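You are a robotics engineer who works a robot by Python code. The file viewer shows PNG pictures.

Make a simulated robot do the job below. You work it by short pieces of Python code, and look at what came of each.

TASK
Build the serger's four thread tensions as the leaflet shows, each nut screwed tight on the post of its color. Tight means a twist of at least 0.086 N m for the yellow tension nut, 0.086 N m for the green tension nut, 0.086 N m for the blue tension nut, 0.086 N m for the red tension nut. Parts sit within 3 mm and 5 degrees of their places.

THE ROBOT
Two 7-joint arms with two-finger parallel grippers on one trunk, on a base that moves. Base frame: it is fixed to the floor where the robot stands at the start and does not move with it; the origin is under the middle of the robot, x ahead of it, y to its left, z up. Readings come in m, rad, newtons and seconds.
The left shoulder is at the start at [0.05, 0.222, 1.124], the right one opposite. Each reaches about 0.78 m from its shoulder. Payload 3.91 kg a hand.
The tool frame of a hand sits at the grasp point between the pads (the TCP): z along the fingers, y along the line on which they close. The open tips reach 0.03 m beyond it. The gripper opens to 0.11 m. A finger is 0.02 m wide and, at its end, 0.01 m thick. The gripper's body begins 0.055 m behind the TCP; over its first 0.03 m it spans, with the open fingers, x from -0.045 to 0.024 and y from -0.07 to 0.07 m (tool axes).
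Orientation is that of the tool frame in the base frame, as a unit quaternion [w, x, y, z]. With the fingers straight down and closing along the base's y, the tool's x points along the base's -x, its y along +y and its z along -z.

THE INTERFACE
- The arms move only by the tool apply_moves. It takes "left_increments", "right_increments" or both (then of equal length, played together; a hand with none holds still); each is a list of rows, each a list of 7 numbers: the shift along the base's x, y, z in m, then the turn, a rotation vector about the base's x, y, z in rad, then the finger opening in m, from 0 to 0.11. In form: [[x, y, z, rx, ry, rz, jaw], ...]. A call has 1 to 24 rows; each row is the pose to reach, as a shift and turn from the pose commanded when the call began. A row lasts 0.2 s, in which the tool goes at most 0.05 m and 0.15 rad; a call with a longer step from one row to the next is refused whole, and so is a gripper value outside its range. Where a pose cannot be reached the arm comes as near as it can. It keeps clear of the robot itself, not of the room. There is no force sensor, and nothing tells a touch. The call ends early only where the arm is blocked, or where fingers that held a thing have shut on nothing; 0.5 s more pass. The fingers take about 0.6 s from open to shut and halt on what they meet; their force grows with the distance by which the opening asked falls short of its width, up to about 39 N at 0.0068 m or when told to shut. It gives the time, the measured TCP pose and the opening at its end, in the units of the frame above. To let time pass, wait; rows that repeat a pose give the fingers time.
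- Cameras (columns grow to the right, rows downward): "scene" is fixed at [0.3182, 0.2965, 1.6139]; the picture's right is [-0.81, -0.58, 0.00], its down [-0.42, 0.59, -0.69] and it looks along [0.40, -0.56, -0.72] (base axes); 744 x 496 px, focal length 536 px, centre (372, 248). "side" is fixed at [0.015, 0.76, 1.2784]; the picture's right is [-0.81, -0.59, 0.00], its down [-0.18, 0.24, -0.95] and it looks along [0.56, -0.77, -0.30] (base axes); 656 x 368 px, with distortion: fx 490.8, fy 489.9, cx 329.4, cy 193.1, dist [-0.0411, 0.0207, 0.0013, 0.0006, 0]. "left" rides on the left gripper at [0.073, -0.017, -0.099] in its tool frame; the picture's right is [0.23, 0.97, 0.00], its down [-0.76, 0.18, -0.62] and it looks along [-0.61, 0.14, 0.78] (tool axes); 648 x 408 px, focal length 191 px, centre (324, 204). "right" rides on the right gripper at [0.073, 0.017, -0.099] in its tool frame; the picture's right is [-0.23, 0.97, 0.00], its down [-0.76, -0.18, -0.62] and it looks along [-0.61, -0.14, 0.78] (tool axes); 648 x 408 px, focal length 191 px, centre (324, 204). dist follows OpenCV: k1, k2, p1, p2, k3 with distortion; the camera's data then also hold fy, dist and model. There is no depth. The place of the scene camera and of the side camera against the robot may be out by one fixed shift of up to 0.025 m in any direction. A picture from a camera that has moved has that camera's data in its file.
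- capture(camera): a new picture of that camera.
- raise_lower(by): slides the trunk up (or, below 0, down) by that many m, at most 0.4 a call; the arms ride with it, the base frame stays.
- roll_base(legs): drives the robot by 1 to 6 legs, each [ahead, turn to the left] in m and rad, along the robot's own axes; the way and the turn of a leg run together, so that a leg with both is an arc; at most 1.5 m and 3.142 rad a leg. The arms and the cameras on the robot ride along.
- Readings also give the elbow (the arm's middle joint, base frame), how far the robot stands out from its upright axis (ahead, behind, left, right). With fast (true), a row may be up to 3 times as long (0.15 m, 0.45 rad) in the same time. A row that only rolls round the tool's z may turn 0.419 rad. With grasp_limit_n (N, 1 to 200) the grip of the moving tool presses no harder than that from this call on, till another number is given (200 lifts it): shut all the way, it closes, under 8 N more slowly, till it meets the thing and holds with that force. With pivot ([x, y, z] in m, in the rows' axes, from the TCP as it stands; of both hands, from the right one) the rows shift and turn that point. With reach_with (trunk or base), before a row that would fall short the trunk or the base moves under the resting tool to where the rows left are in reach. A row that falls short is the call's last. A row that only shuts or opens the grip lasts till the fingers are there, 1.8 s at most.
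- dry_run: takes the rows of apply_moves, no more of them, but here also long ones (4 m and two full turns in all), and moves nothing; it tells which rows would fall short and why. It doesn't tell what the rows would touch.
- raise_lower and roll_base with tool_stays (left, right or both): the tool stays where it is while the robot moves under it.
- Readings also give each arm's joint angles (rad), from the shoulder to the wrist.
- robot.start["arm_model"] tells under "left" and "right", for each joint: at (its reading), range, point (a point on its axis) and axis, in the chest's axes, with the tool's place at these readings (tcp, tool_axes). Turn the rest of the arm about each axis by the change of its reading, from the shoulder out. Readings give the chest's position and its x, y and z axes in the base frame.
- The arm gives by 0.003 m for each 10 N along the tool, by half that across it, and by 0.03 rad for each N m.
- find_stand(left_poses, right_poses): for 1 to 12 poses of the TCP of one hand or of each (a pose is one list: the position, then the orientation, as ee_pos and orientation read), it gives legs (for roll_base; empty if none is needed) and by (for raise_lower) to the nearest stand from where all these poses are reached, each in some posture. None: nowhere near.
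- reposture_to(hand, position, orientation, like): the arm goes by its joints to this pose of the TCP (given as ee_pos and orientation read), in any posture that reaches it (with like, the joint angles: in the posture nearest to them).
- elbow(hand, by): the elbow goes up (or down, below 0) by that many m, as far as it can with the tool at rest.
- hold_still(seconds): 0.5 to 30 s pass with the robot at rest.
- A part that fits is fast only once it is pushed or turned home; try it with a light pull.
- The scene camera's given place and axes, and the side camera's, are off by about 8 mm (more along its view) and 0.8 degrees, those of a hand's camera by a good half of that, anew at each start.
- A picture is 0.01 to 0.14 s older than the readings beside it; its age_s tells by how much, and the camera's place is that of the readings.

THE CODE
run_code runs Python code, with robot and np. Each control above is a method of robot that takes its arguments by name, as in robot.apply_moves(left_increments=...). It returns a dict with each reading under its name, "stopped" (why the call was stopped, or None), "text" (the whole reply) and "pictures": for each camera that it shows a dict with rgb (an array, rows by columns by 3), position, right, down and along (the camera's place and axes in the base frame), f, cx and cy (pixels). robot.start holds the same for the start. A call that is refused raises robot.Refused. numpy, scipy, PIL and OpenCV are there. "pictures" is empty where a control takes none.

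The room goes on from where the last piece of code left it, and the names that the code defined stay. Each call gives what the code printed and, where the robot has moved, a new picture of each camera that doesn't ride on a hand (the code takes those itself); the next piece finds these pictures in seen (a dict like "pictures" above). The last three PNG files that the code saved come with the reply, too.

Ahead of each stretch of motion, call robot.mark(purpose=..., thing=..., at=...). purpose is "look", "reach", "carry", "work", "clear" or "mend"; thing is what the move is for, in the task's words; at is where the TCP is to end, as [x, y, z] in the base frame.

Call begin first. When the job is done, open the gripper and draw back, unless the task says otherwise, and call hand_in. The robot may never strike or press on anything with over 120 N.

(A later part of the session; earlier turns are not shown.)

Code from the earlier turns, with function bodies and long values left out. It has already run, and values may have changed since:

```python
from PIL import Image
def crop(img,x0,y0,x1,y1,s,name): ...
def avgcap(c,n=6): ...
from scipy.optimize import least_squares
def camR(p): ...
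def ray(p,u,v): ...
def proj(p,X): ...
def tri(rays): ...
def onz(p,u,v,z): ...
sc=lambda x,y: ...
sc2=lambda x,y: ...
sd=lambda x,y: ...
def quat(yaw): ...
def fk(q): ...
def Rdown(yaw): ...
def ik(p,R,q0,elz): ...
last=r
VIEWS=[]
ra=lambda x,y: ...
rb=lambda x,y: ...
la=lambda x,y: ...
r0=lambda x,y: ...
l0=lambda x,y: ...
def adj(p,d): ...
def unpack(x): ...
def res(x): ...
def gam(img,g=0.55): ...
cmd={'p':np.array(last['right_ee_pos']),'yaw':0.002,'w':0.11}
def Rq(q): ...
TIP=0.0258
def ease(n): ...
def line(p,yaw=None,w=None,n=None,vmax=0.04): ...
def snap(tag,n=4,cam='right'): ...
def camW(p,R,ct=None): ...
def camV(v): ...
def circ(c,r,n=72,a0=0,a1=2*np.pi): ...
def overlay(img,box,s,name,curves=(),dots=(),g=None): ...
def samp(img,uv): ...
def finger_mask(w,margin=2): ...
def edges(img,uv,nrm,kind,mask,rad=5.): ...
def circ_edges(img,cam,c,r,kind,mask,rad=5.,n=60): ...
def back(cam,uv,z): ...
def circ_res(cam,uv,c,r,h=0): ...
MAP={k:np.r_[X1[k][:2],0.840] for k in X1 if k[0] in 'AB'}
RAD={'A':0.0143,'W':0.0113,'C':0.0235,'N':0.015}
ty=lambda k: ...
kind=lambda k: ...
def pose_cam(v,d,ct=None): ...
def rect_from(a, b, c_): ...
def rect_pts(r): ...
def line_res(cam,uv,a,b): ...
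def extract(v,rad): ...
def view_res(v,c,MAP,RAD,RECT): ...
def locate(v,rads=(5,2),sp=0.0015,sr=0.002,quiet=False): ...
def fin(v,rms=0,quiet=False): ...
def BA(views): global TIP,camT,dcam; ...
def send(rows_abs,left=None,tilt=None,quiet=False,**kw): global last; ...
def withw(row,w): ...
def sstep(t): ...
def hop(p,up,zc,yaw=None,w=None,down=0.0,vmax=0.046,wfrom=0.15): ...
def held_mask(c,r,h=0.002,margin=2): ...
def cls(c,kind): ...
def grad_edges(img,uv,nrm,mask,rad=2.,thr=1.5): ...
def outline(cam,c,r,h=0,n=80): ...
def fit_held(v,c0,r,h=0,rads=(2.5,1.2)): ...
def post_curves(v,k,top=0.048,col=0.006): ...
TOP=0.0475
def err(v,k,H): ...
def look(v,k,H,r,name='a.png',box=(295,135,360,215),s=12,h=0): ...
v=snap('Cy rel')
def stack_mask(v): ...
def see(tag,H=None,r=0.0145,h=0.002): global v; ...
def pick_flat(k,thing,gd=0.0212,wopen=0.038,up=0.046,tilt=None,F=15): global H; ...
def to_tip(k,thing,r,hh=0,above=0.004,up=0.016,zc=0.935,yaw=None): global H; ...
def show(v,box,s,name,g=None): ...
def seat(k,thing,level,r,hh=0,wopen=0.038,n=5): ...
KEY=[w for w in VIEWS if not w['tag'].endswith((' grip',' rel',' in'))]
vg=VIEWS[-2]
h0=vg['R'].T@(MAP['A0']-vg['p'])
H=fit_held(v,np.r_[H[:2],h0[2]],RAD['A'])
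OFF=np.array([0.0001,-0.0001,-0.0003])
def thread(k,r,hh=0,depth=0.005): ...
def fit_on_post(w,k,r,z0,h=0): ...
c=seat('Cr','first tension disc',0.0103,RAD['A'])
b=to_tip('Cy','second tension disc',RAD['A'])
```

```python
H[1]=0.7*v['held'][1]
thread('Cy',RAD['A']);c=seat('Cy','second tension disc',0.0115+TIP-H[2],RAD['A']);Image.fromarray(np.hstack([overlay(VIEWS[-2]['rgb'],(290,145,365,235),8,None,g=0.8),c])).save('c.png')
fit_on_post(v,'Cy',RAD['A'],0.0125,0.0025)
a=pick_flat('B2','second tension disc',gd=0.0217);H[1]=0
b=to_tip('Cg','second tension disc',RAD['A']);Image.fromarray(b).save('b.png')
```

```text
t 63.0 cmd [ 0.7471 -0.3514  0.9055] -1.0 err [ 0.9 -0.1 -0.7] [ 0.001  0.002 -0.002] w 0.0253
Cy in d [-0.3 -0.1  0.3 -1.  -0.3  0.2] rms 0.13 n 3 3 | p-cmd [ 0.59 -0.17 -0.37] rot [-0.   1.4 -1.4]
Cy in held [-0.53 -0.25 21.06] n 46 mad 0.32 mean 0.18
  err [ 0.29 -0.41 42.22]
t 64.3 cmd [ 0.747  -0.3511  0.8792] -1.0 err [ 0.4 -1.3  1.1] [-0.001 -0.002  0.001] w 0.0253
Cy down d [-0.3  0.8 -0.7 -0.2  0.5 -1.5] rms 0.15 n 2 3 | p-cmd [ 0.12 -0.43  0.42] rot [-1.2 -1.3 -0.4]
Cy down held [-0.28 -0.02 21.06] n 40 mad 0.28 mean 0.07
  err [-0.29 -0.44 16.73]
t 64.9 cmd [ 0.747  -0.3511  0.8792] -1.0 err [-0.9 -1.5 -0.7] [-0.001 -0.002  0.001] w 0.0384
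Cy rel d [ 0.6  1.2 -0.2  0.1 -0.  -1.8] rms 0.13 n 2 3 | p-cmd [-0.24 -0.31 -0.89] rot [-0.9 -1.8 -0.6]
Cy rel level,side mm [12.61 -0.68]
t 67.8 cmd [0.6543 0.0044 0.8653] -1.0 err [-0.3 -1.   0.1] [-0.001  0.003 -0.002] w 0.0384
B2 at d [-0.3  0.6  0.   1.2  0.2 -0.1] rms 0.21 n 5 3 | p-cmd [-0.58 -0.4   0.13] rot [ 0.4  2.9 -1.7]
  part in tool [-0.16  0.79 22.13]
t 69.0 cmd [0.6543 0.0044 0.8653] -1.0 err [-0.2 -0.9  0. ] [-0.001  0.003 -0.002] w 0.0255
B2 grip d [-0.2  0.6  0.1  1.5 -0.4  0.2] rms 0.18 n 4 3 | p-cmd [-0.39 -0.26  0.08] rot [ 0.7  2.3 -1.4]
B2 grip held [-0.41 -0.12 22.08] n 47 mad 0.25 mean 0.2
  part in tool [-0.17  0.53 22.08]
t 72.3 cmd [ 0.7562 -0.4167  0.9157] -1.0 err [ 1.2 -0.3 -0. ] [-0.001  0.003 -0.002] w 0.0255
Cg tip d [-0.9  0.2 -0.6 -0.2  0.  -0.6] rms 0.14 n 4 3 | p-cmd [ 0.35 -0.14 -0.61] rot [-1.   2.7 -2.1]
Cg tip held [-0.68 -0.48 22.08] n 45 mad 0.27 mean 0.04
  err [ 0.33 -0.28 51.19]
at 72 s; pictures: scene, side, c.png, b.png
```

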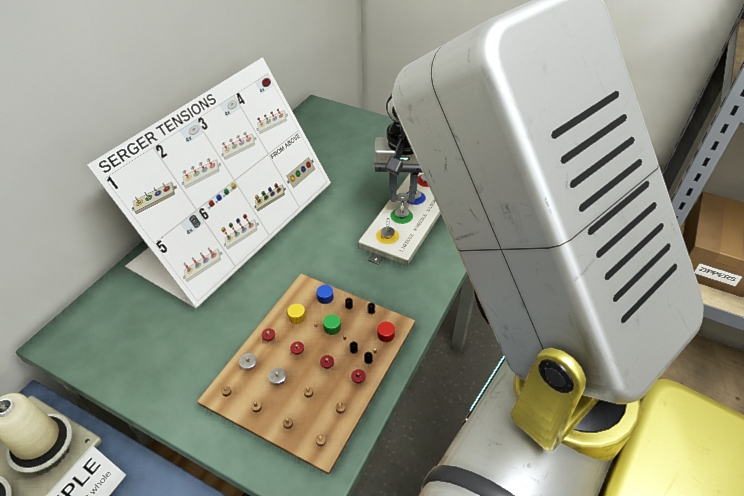

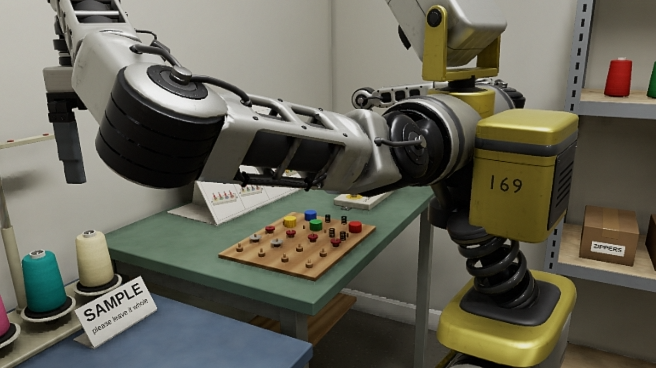

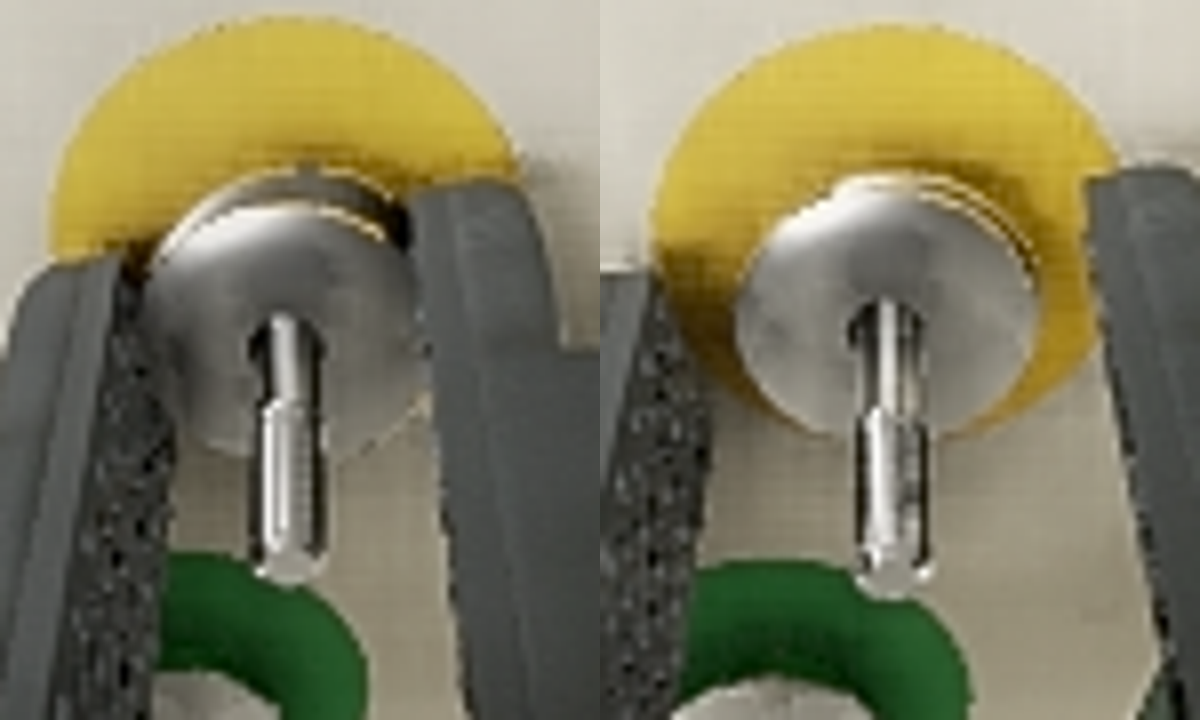

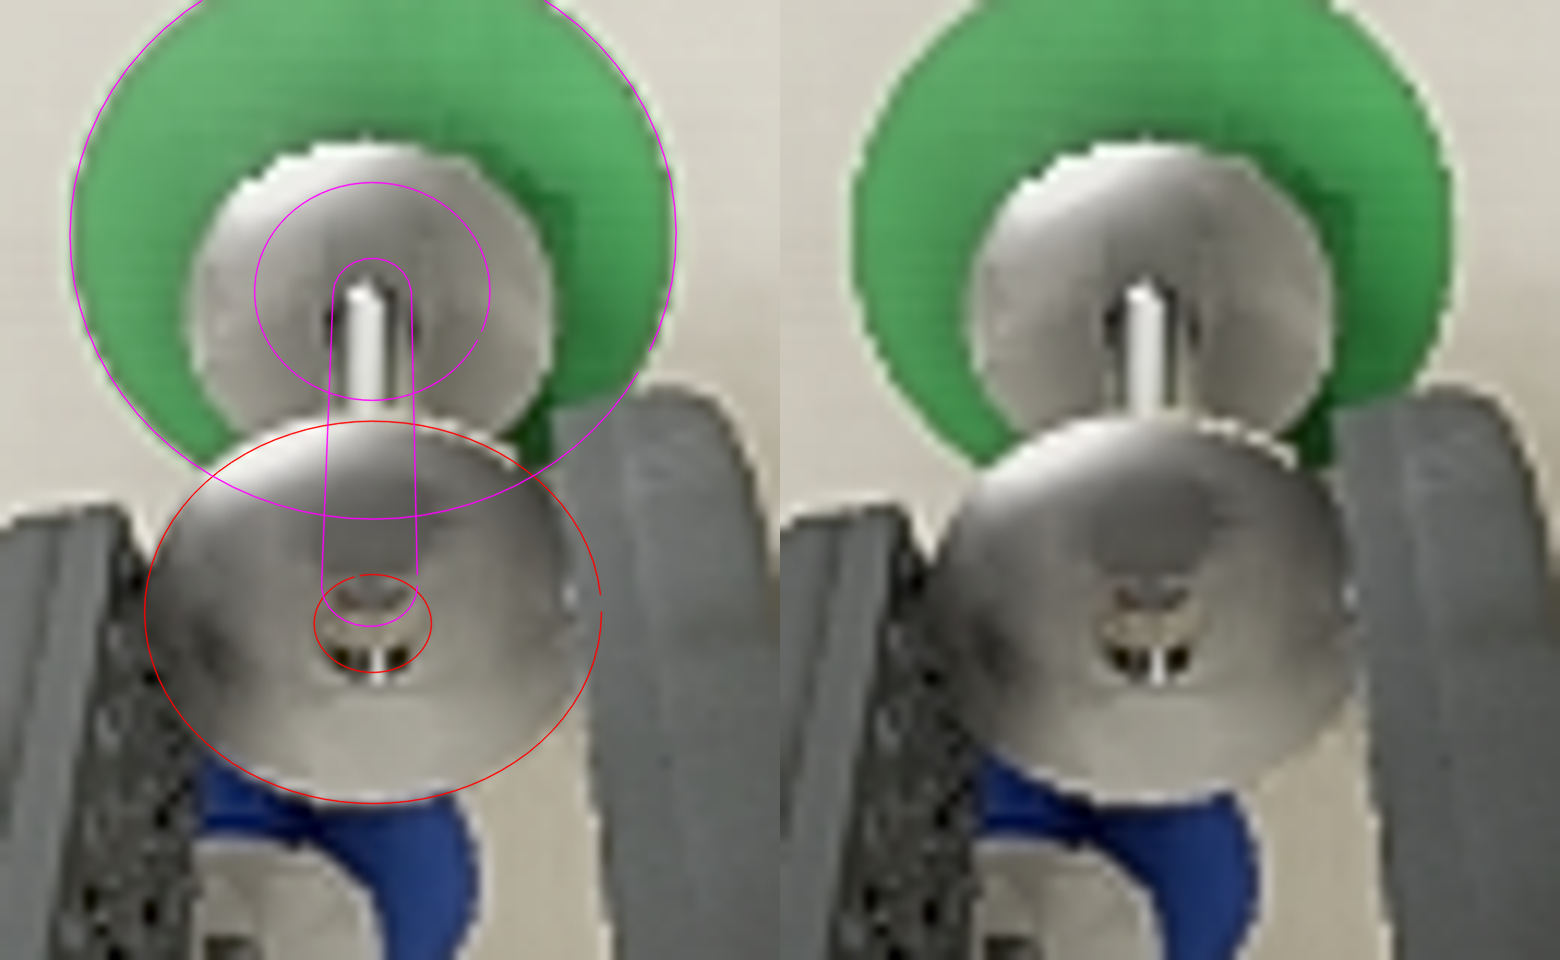

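```python
ims=[]
for k,nxt,kn in [('Cg','B1','Cb'),('Cb','B0','Cr')]:
    H[1]=0.7*np.clip(v['held'][1],-.0006,.0004)
    thread(k,RAD['A']);ims.append(seat(k,'second tension disc',0.0128+TIP-H[2],RAD['A']));fit_on_post(v,k,RAD['A'],0.0125,0.0025)
    pick_flat(nxt,'second tension disc',gd=0.0217);H[1]=0
    b=to_tip(kn,'second tension disc',RAD['A'])
Image.fromarray(np.hstack(ims)).save('c.png');Image.fromarray(b).save('b.png')
```

```text
t 73.4 cmd [ 0.7562 -0.4162  0.9069] -1.0 err [ 0.3 -0.2  1.2] [-0.001  0.003 -0.002] w 0.0255
Cg in d [-0.4 -0.2 -1.5 -0.2  0.1 -0.7] rms 0.15 n 4 3 | p-cmd [-0.1  -0.38 -0.36] rot [-1.   2.8 -2.2]
Cg in held [-0.48 -0.68 22.08] n 45 mad 0.21 mean 0.14
  err [-0.36 -0.26 42.64]
t 74.7 cmd [ 0.7564 -0.4161  0.8805] -1.0 err [-0.9  0.3 -0.6] [-0.001  0.003 -0.002] w 0.0255
Cg down d [ 1.  -0.6 -0.  -0.1 -0.1 -0.8] rms 0.14 n 3 2 | p-cmd [ 0.1  -0.3  -0.63] rot [-0.9  2.6 -2.4]
Cg down held [-0.25 -0.27 22.08] n 35 mad 0.27 mean 0.04
  err [ 0.06 -0.02 15.95]
t 75.3 cmd [ 0.7564 -0.4161  0.8805] -1.0 err [-0.9  0.3 -0.6] [-0.001  0.003 -0.002] w 0.0383
Cg rel d [ 1.  -0.6 -0.1 -0.3 -0.2 -0.8] rms 0.15 n 3 2 | p-cmd [ 0.11 -0.33 -0.69] rot [-1.1  2.5 -2.4]
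Cg rel level,side mm [12.44  0.32]
t 78.6 cmd [0.7114 0.0124 0.8653] -1.0 err [-0.5  1.  -0.9] [ 0.     0.004 -0.003] w 0.0383
B1 at d [-0.2 -0.4  0.7  0.3  1.2  0.6] rms 0.17 n 6 3 | p-cmd [-0.68  0.62 -0.24] rot [ 0.5  5.6 -2.8]
  part in tool [-1.11  0.37 21.76]
t 79.8 cmd [0.7114 0.0124 0.8653] -1.0 err [ 0.6 -1.   0.8] [ 0.001  0.002 -0.002] w 0.0256
B1 grip d [-0.7  1.1 -0.9  0.2  2.5  0.2] rms 0.18 n 5 3 | p-cmd [-0.08  0.06 -0.09] rot [ 1.1  4.3 -1.3]
B1 grip held [-0.33 -0.03 21.91] n 47 mad 0.24 mean 0.22
  part in tool [-0.3   0.13 21.91]
t 83.2 cmd [ 0.7652 -0.4821  0.9156] -1.0 err [ 0.1 -0.3  0.5] [ 0.001  0.002 -0.002] w 0.0256
Cb tip d [-0.7  0.2 -0.5 -0.1  0.5 -0.2] rms 0.15 n 3 3 | p-cmd [-0.65 -0.14 -0.  ] rot [ 0.8  2.3 -1.7]
Cb tip held [-0.59 -0.45 21.91] n 44 mad 0.23 mean 0.04
  err [-0.66 -0.24 51.8 ]
t 84.4 cmd [ 0.7659 -0.4817  0.9064] -1.0 err [ 0.  -0.  -0.8] [ 0.001  0.002 -0.002] w 0.0256
Cb in d [-0.1  0.  -0.3  0.3  0.3 -1. ] rms 0.14 n 3 3 | p-cmd [-0.1  -0.01 -1.04] rot [ 1.2  2.  -2.5]
Cb in held [-0.36 -0.71 21.91] n 44 mad 0.21 mean 0.15
  err [ 0.29  0.12 41.57]
t 85.9 cmd [ 0.7657 -0.4817  0.8812] -1.0 err [ 1.8 -1.4 -0.7] [ 0.001  0.002 -0.002] w 0.0256
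Cb down d [-1.7  0.8 -0.2  0.3  0.5 -0.7] rms 0.16 n 3 3 | p-cmd [ 0.06 -0.55 -0.89] rot [ 1.3  2.3 -2.3]
Cb down held [-0.27 -0.06 21.91] n 40 mad 0.25 mean 0.06
  err [ 0.27 -0.49 16.53]
t 86.5 cmd [ 0.7657 -0.4817  0.8812] -1.0 err [ 1.9 -1.4 -0.7] [ 0.001  0.002 -0.002] w 0.0373
Cb rel d [-1.7  0.8 -0.1 -0.1  0.6 -0.2] rms 0.17 n 3 3 | p-cmd [ 0.15 -0.51 -0.77] rot [ 0.8  2.4 -1.7]
Cb rel level,side mm [12.55  0.59]
t 90.3 cmd [0.7685 0.0205 0.8653] -1.0 err [-0.5 -1.2 -1.1] [ 0.001  0.002 -0.002] w 0.0373
B0 at d [-0.   0.   0.4  0.4  1.6  2.3] rms 0.23 n 7 3 | p-cmd [-0.56 -1.15 -0.69] rot [1.4 3.4 0.8]
  part in tool [ 0.47  1.17 21.31]
t 91.4 cmd [0.7695 0.0211 0.8653] -1.0 err [-0.7 -1.4 -0.3] [ 0.001  0.002 -0.002] w 0.026
B0 grip d [ 0.5  0.6  0.  -0.7  3.7  1.5] rms 0.25 n 6 3 | p-cmd [-0.21 -0.85 -0.29] rot [ 0.3  5.4 -0. ]
B0 grip held [ 0.42  0.16 21.71] n 49 mad 0.14 mean 0.05
  part in tool [ 0.4  -0.41 21.71]
t 95.3 cmd [ 0.7747 -0.5481  0.9154] -1.0 err [-1.7  0.3  0.3] [ 0.001  0.002 -0.002] w 0.0261
Cr tip d [ 1.  -0.5  0.1 -0.5 -0.   0.2] rms 0.14 n 2 3 | p-cmd [-0.64 -0.23  0.41] rot [ 0.5  1.7 -1.4]
Cr tip held [ 0.43 -0.11 21.71] n 49 mad 0.2 mean 0.03
  err [-0.79 -0.12 52.21]
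at 95 s; pictures: scene, side, c.png, b.png
```

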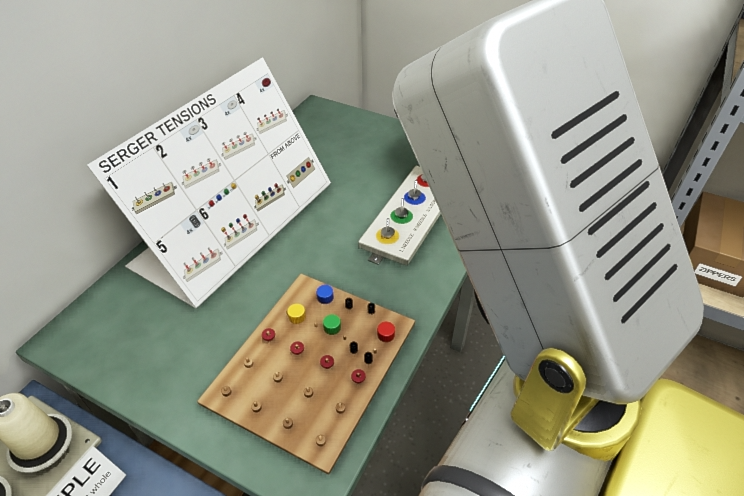

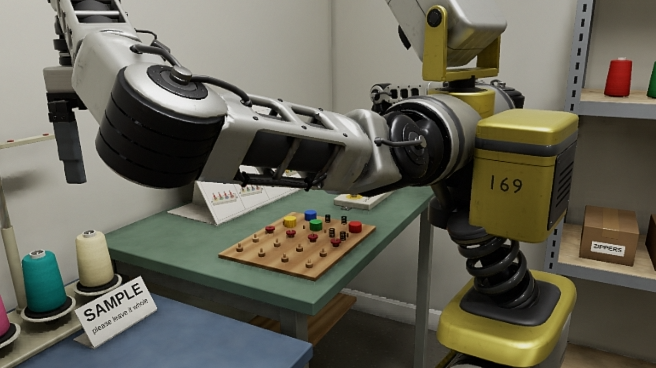

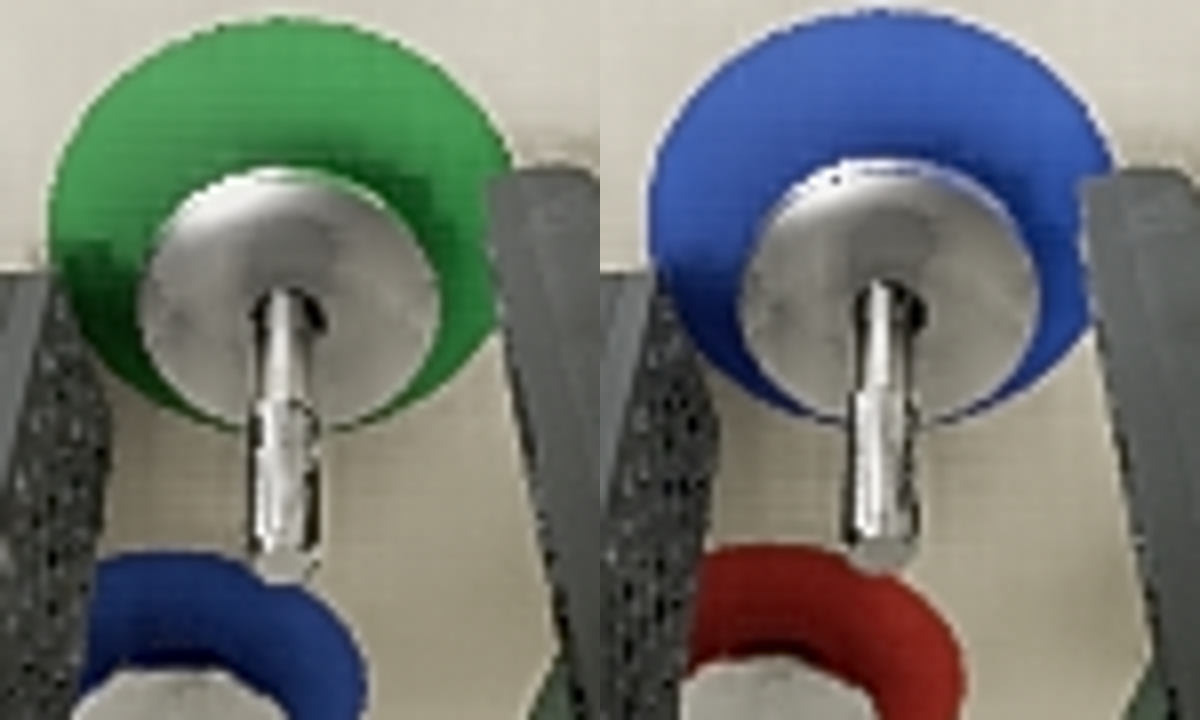

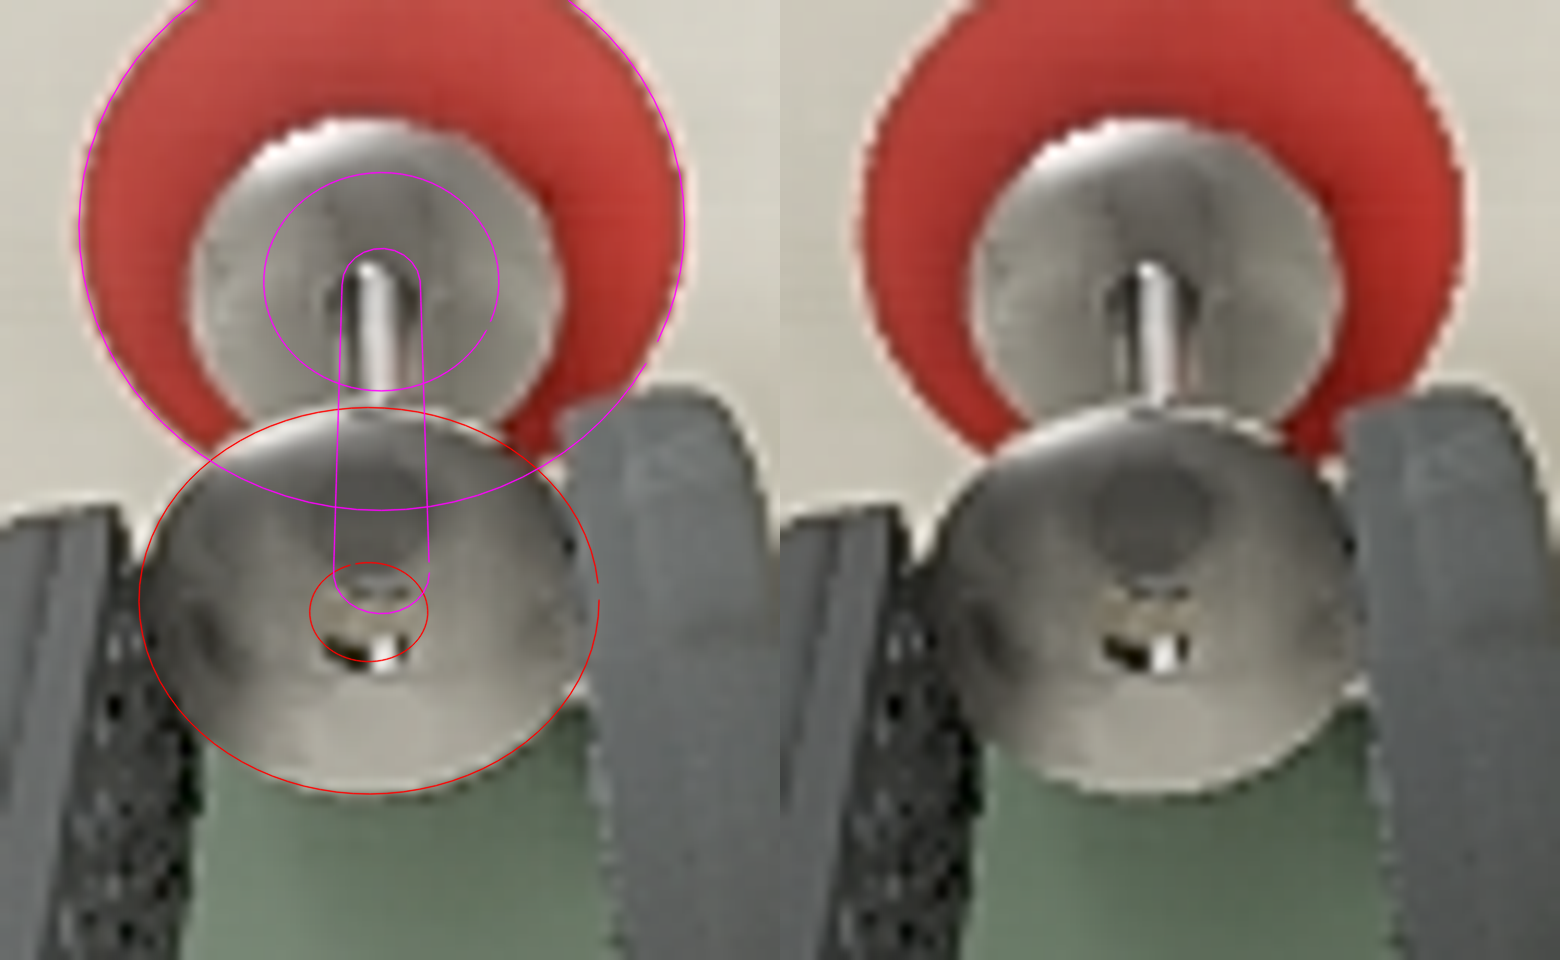

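```python
H[1]=0.7*np.clip(v['held'][1],-.0006,.0004)
thread('Cr',RAD['A']);c=seat('Cr','second tension disc',0.0128+TIP-H[2],RAD['A']);fit_on_post(v,'Cr',RAD['A'],0.0125,0.0025)
VT={w['tag']:w for w in VIEWS}
ims=[]
for t in['B3 at','B2 at','B1 at','B0 at']:
    w=VT[t];cs=[]
    for k in['W0','W1','W2','W3']: cs+=[(proj(w['cam'],circ(MAP[k],RAD['W'])),(0,255,255)),(outline(w['cam'],MAP[k],RAD['W'],0.003)[0],(0,255,255))]
    ims.append(overlay(w['rgb'],(285,205,365,265),9,None,curves=cs,g=0.6))
Image.fromarray(np.vstack([np.hstack(ims[:2]),np.hstack(ims[2:])])).save('a.png')
overlay(VT['B0 at']['rgb'],(100,130,360,280),6,'b.png',g=0.7)
Image.fromarray(np.hstack([c,overlay(VT['A3 high']['rgb'],(295,220,355,265),16,None,g=0.6)])).save('c.png')
```

```text
t 96.4 cmd [ 0.7752 -0.548   0.9059] -1.0 err [-0.8  0.3  1.1] [ 0.001  0.002 -0.002] w 0.0261
Cr in d [ 0.4 -0.3 -1.2 -0.3  0.  -0.3] rms 0.14 n 2 3 | p-cmd [-0.49  0.03 -0.06] rot [ 0.6  1.8 -1.9]
Cr in held [ 0.58 -0.01 21.71] n 46 mad 0.19 mean 0.15
  err [-0.1   0.22 42.27]
t 97.7 cmd [ 0.7753 -0.5481  0.8802] -1.0 err [-0.2  0.5  0.3] [ 0.001  0.002 -0.002] w 0.0261
Cr down d [-0.5 -0.8 -0.6 -0.1  0.5 -0.4] rms 0.15 n 2 3 | p-cmd [-0.71 -0.24 -0.33] rot [ 0.8  2.2 -2. ]
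Cr down held [ 0.64  0.05 21.71] n 40 mad 0.27 mean 0.04
  err [-0.27 -0.18 16.32]
t 98.3 cmd [ 0.7753 -0.5481  0.8802] -1.0 err [-0.2  0.6  0.2] [ 0.001  0.002 -0.002] w 0.0381
Cr rel d [-0.5 -0.8 -0.6 -0.2  0.3 -0.3] rms 0.14 n 2 3 | p-cmd [-0.7  -0.14 -0.41] rot [ 0.8  2.1 -1.8]
Cr rel level,side mm [12.88 -0.42]
at 98 s; pictures: scene, side, a.png, b.png, c.png
```

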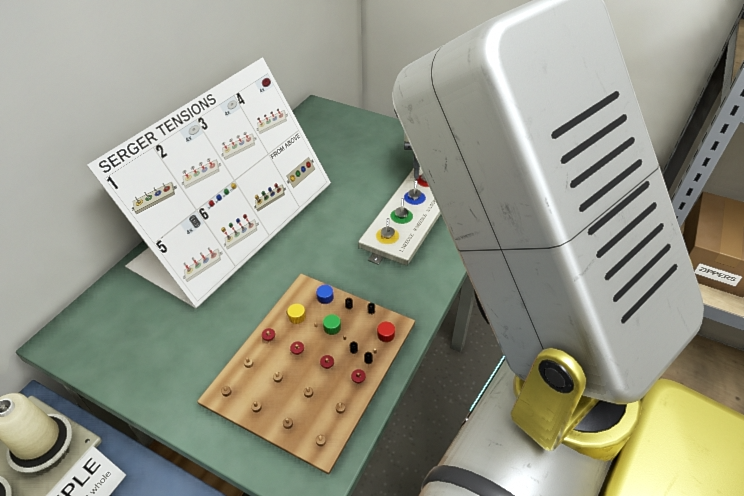

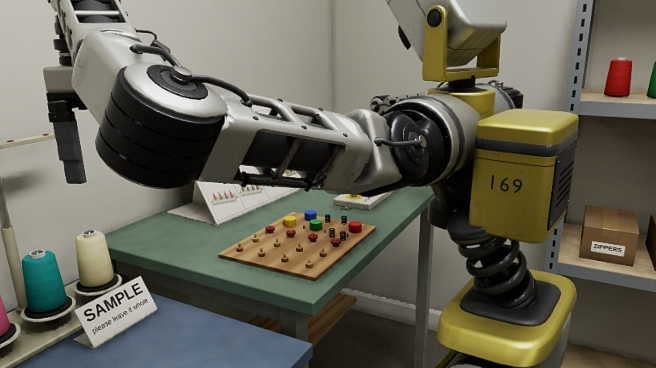

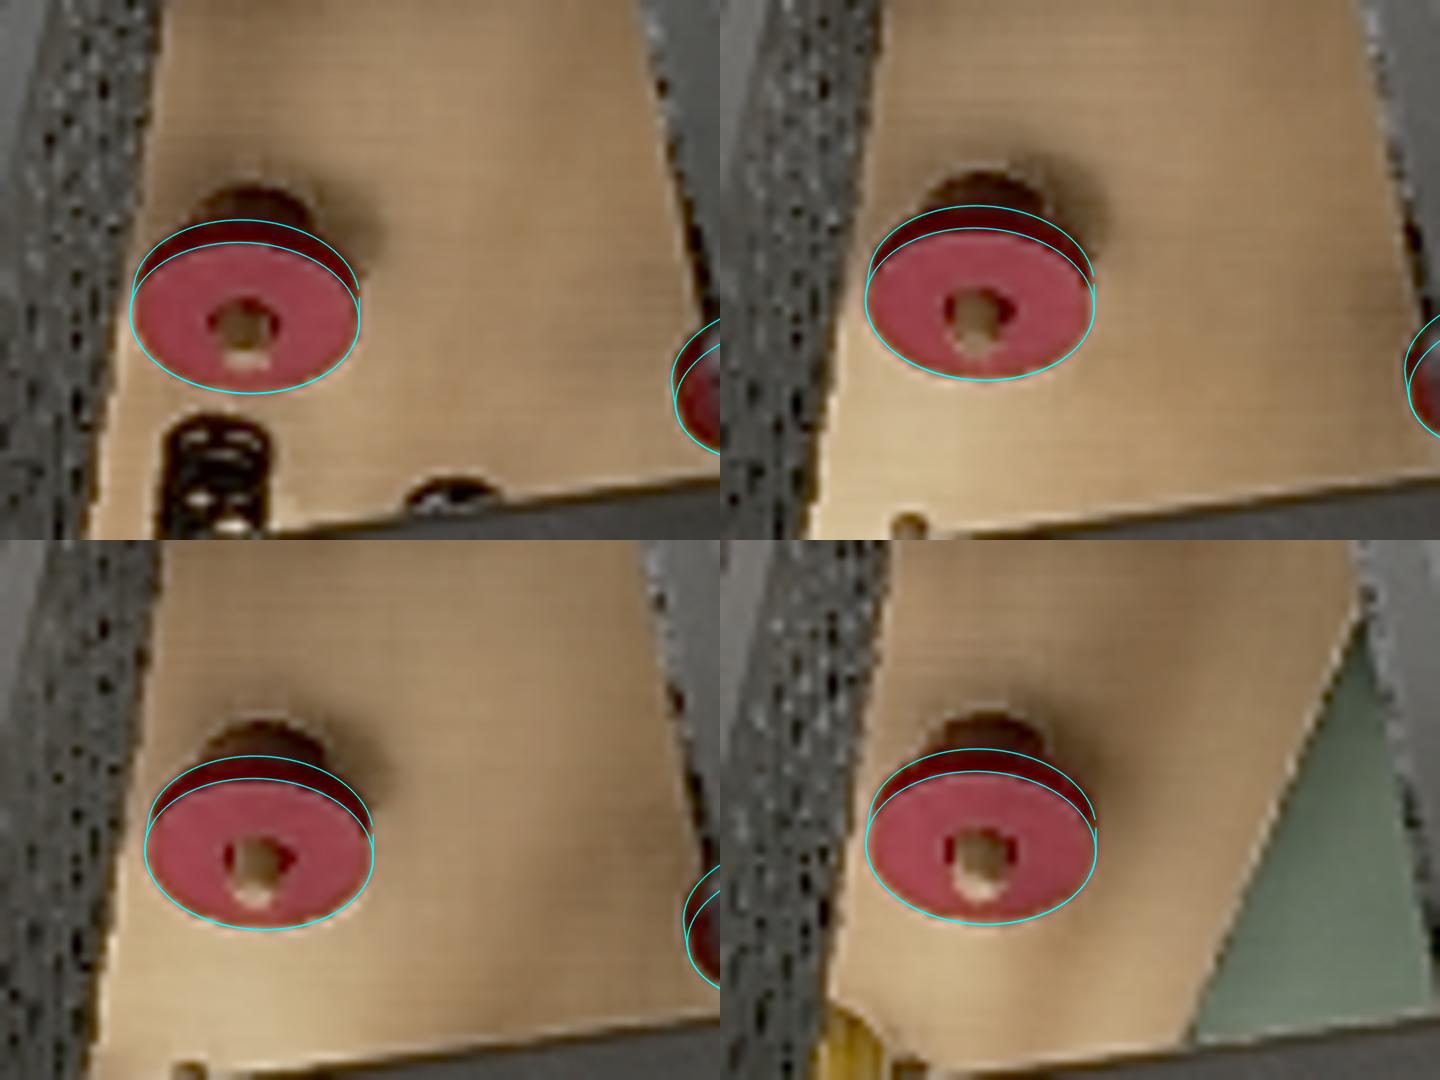

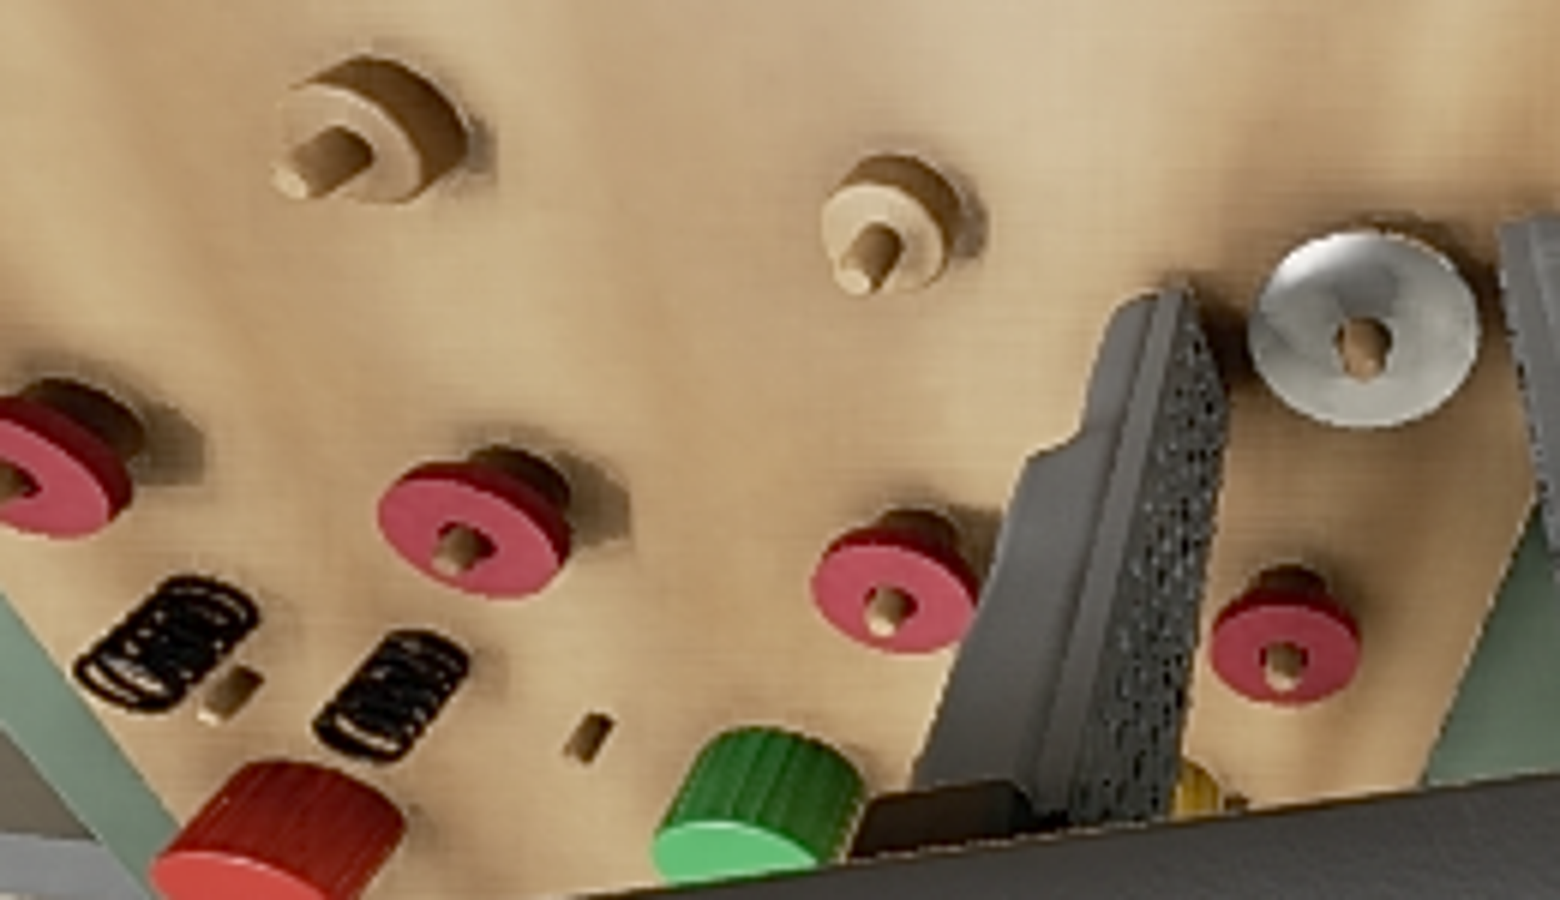

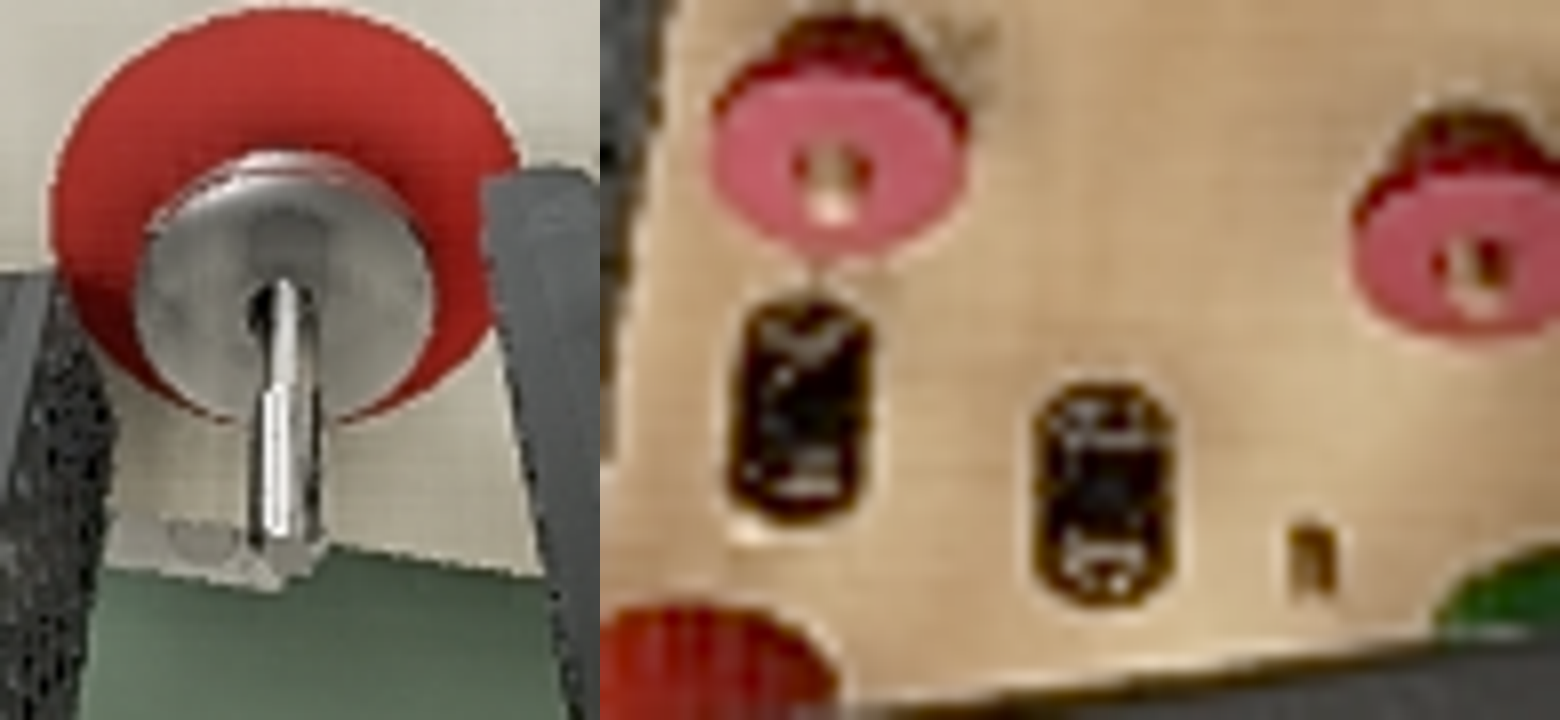

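```python
OFF=np.array([-0.0002,-0.0001,-0.0003])
a=pick_flat('W3','red felt washer',gd=0.021,wopen=0.033);H[1]=0;Image.fromarray(a).save('a.png')
b=to_tip('Cy','red felt washer',RAD['W'],hh=0.003,above=0.003,up=0.018);Image.fromarray(b).save('b.png')
_=show(VIEWS[-3],(250,100,560,280),5,'c.png',g=0.7)
```

```text
t 102.1 cmd [ 0.6054 -0.0611  0.8663] -1.0 err [-0.5  0.7  0.8] [ 0.001 -0.003 -0.002] w 0.034
W3 at d [ 0.4  0.4 -0.  -0.8  2.9 -0.7] rms 0.21 n 4 2 | p-cmd [-0.11  1.05  0.84] rot [-0.   0.2 -2.2]
  part in tool [-0.92 -0.69 22.14]
t 103.0 cmd [ 0.6054 -0.0611  0.8663] -1.0 err [-0.6  0.6  0.7] [ 0.001 -0.003 -0.002] w 0.021
W3 grip d [ 0.3  0.1 -0.2 -0.6  1.8 -0.2] rms 0.17 n 3 2 | p-cmd [-0.3   0.71  0.54] rot [ 0.2 -0.9 -1.7]
W3 grip held [-0.74 -0.25 21.84] n 43 mad 0.14 mean 0.11
  part in tool [-0.73 -0.37 21.84]
t 105.8 cmd [ 0.7473 -0.3511  0.9175] -1.0 err [0.  0.  0.6] [ 0.001 -0.003 -0.002] w 0.0209
Cy tip d [-0.3 -0.5 -1.2 -0.3  0.3 -0.2] rms 0.12 n 3 3 | p-cmd [-0.27 -0.48 -0.63] rot [ 0.5 -2.4 -1.8]
Cy tip held [-0.87 -0.3  21.84] n 42 mad 0.17 mean 0.14
  err [ 0.05 -0.48 53.17]
at 106 s; pictures: scene, side, a.png, b.png, c.png
```

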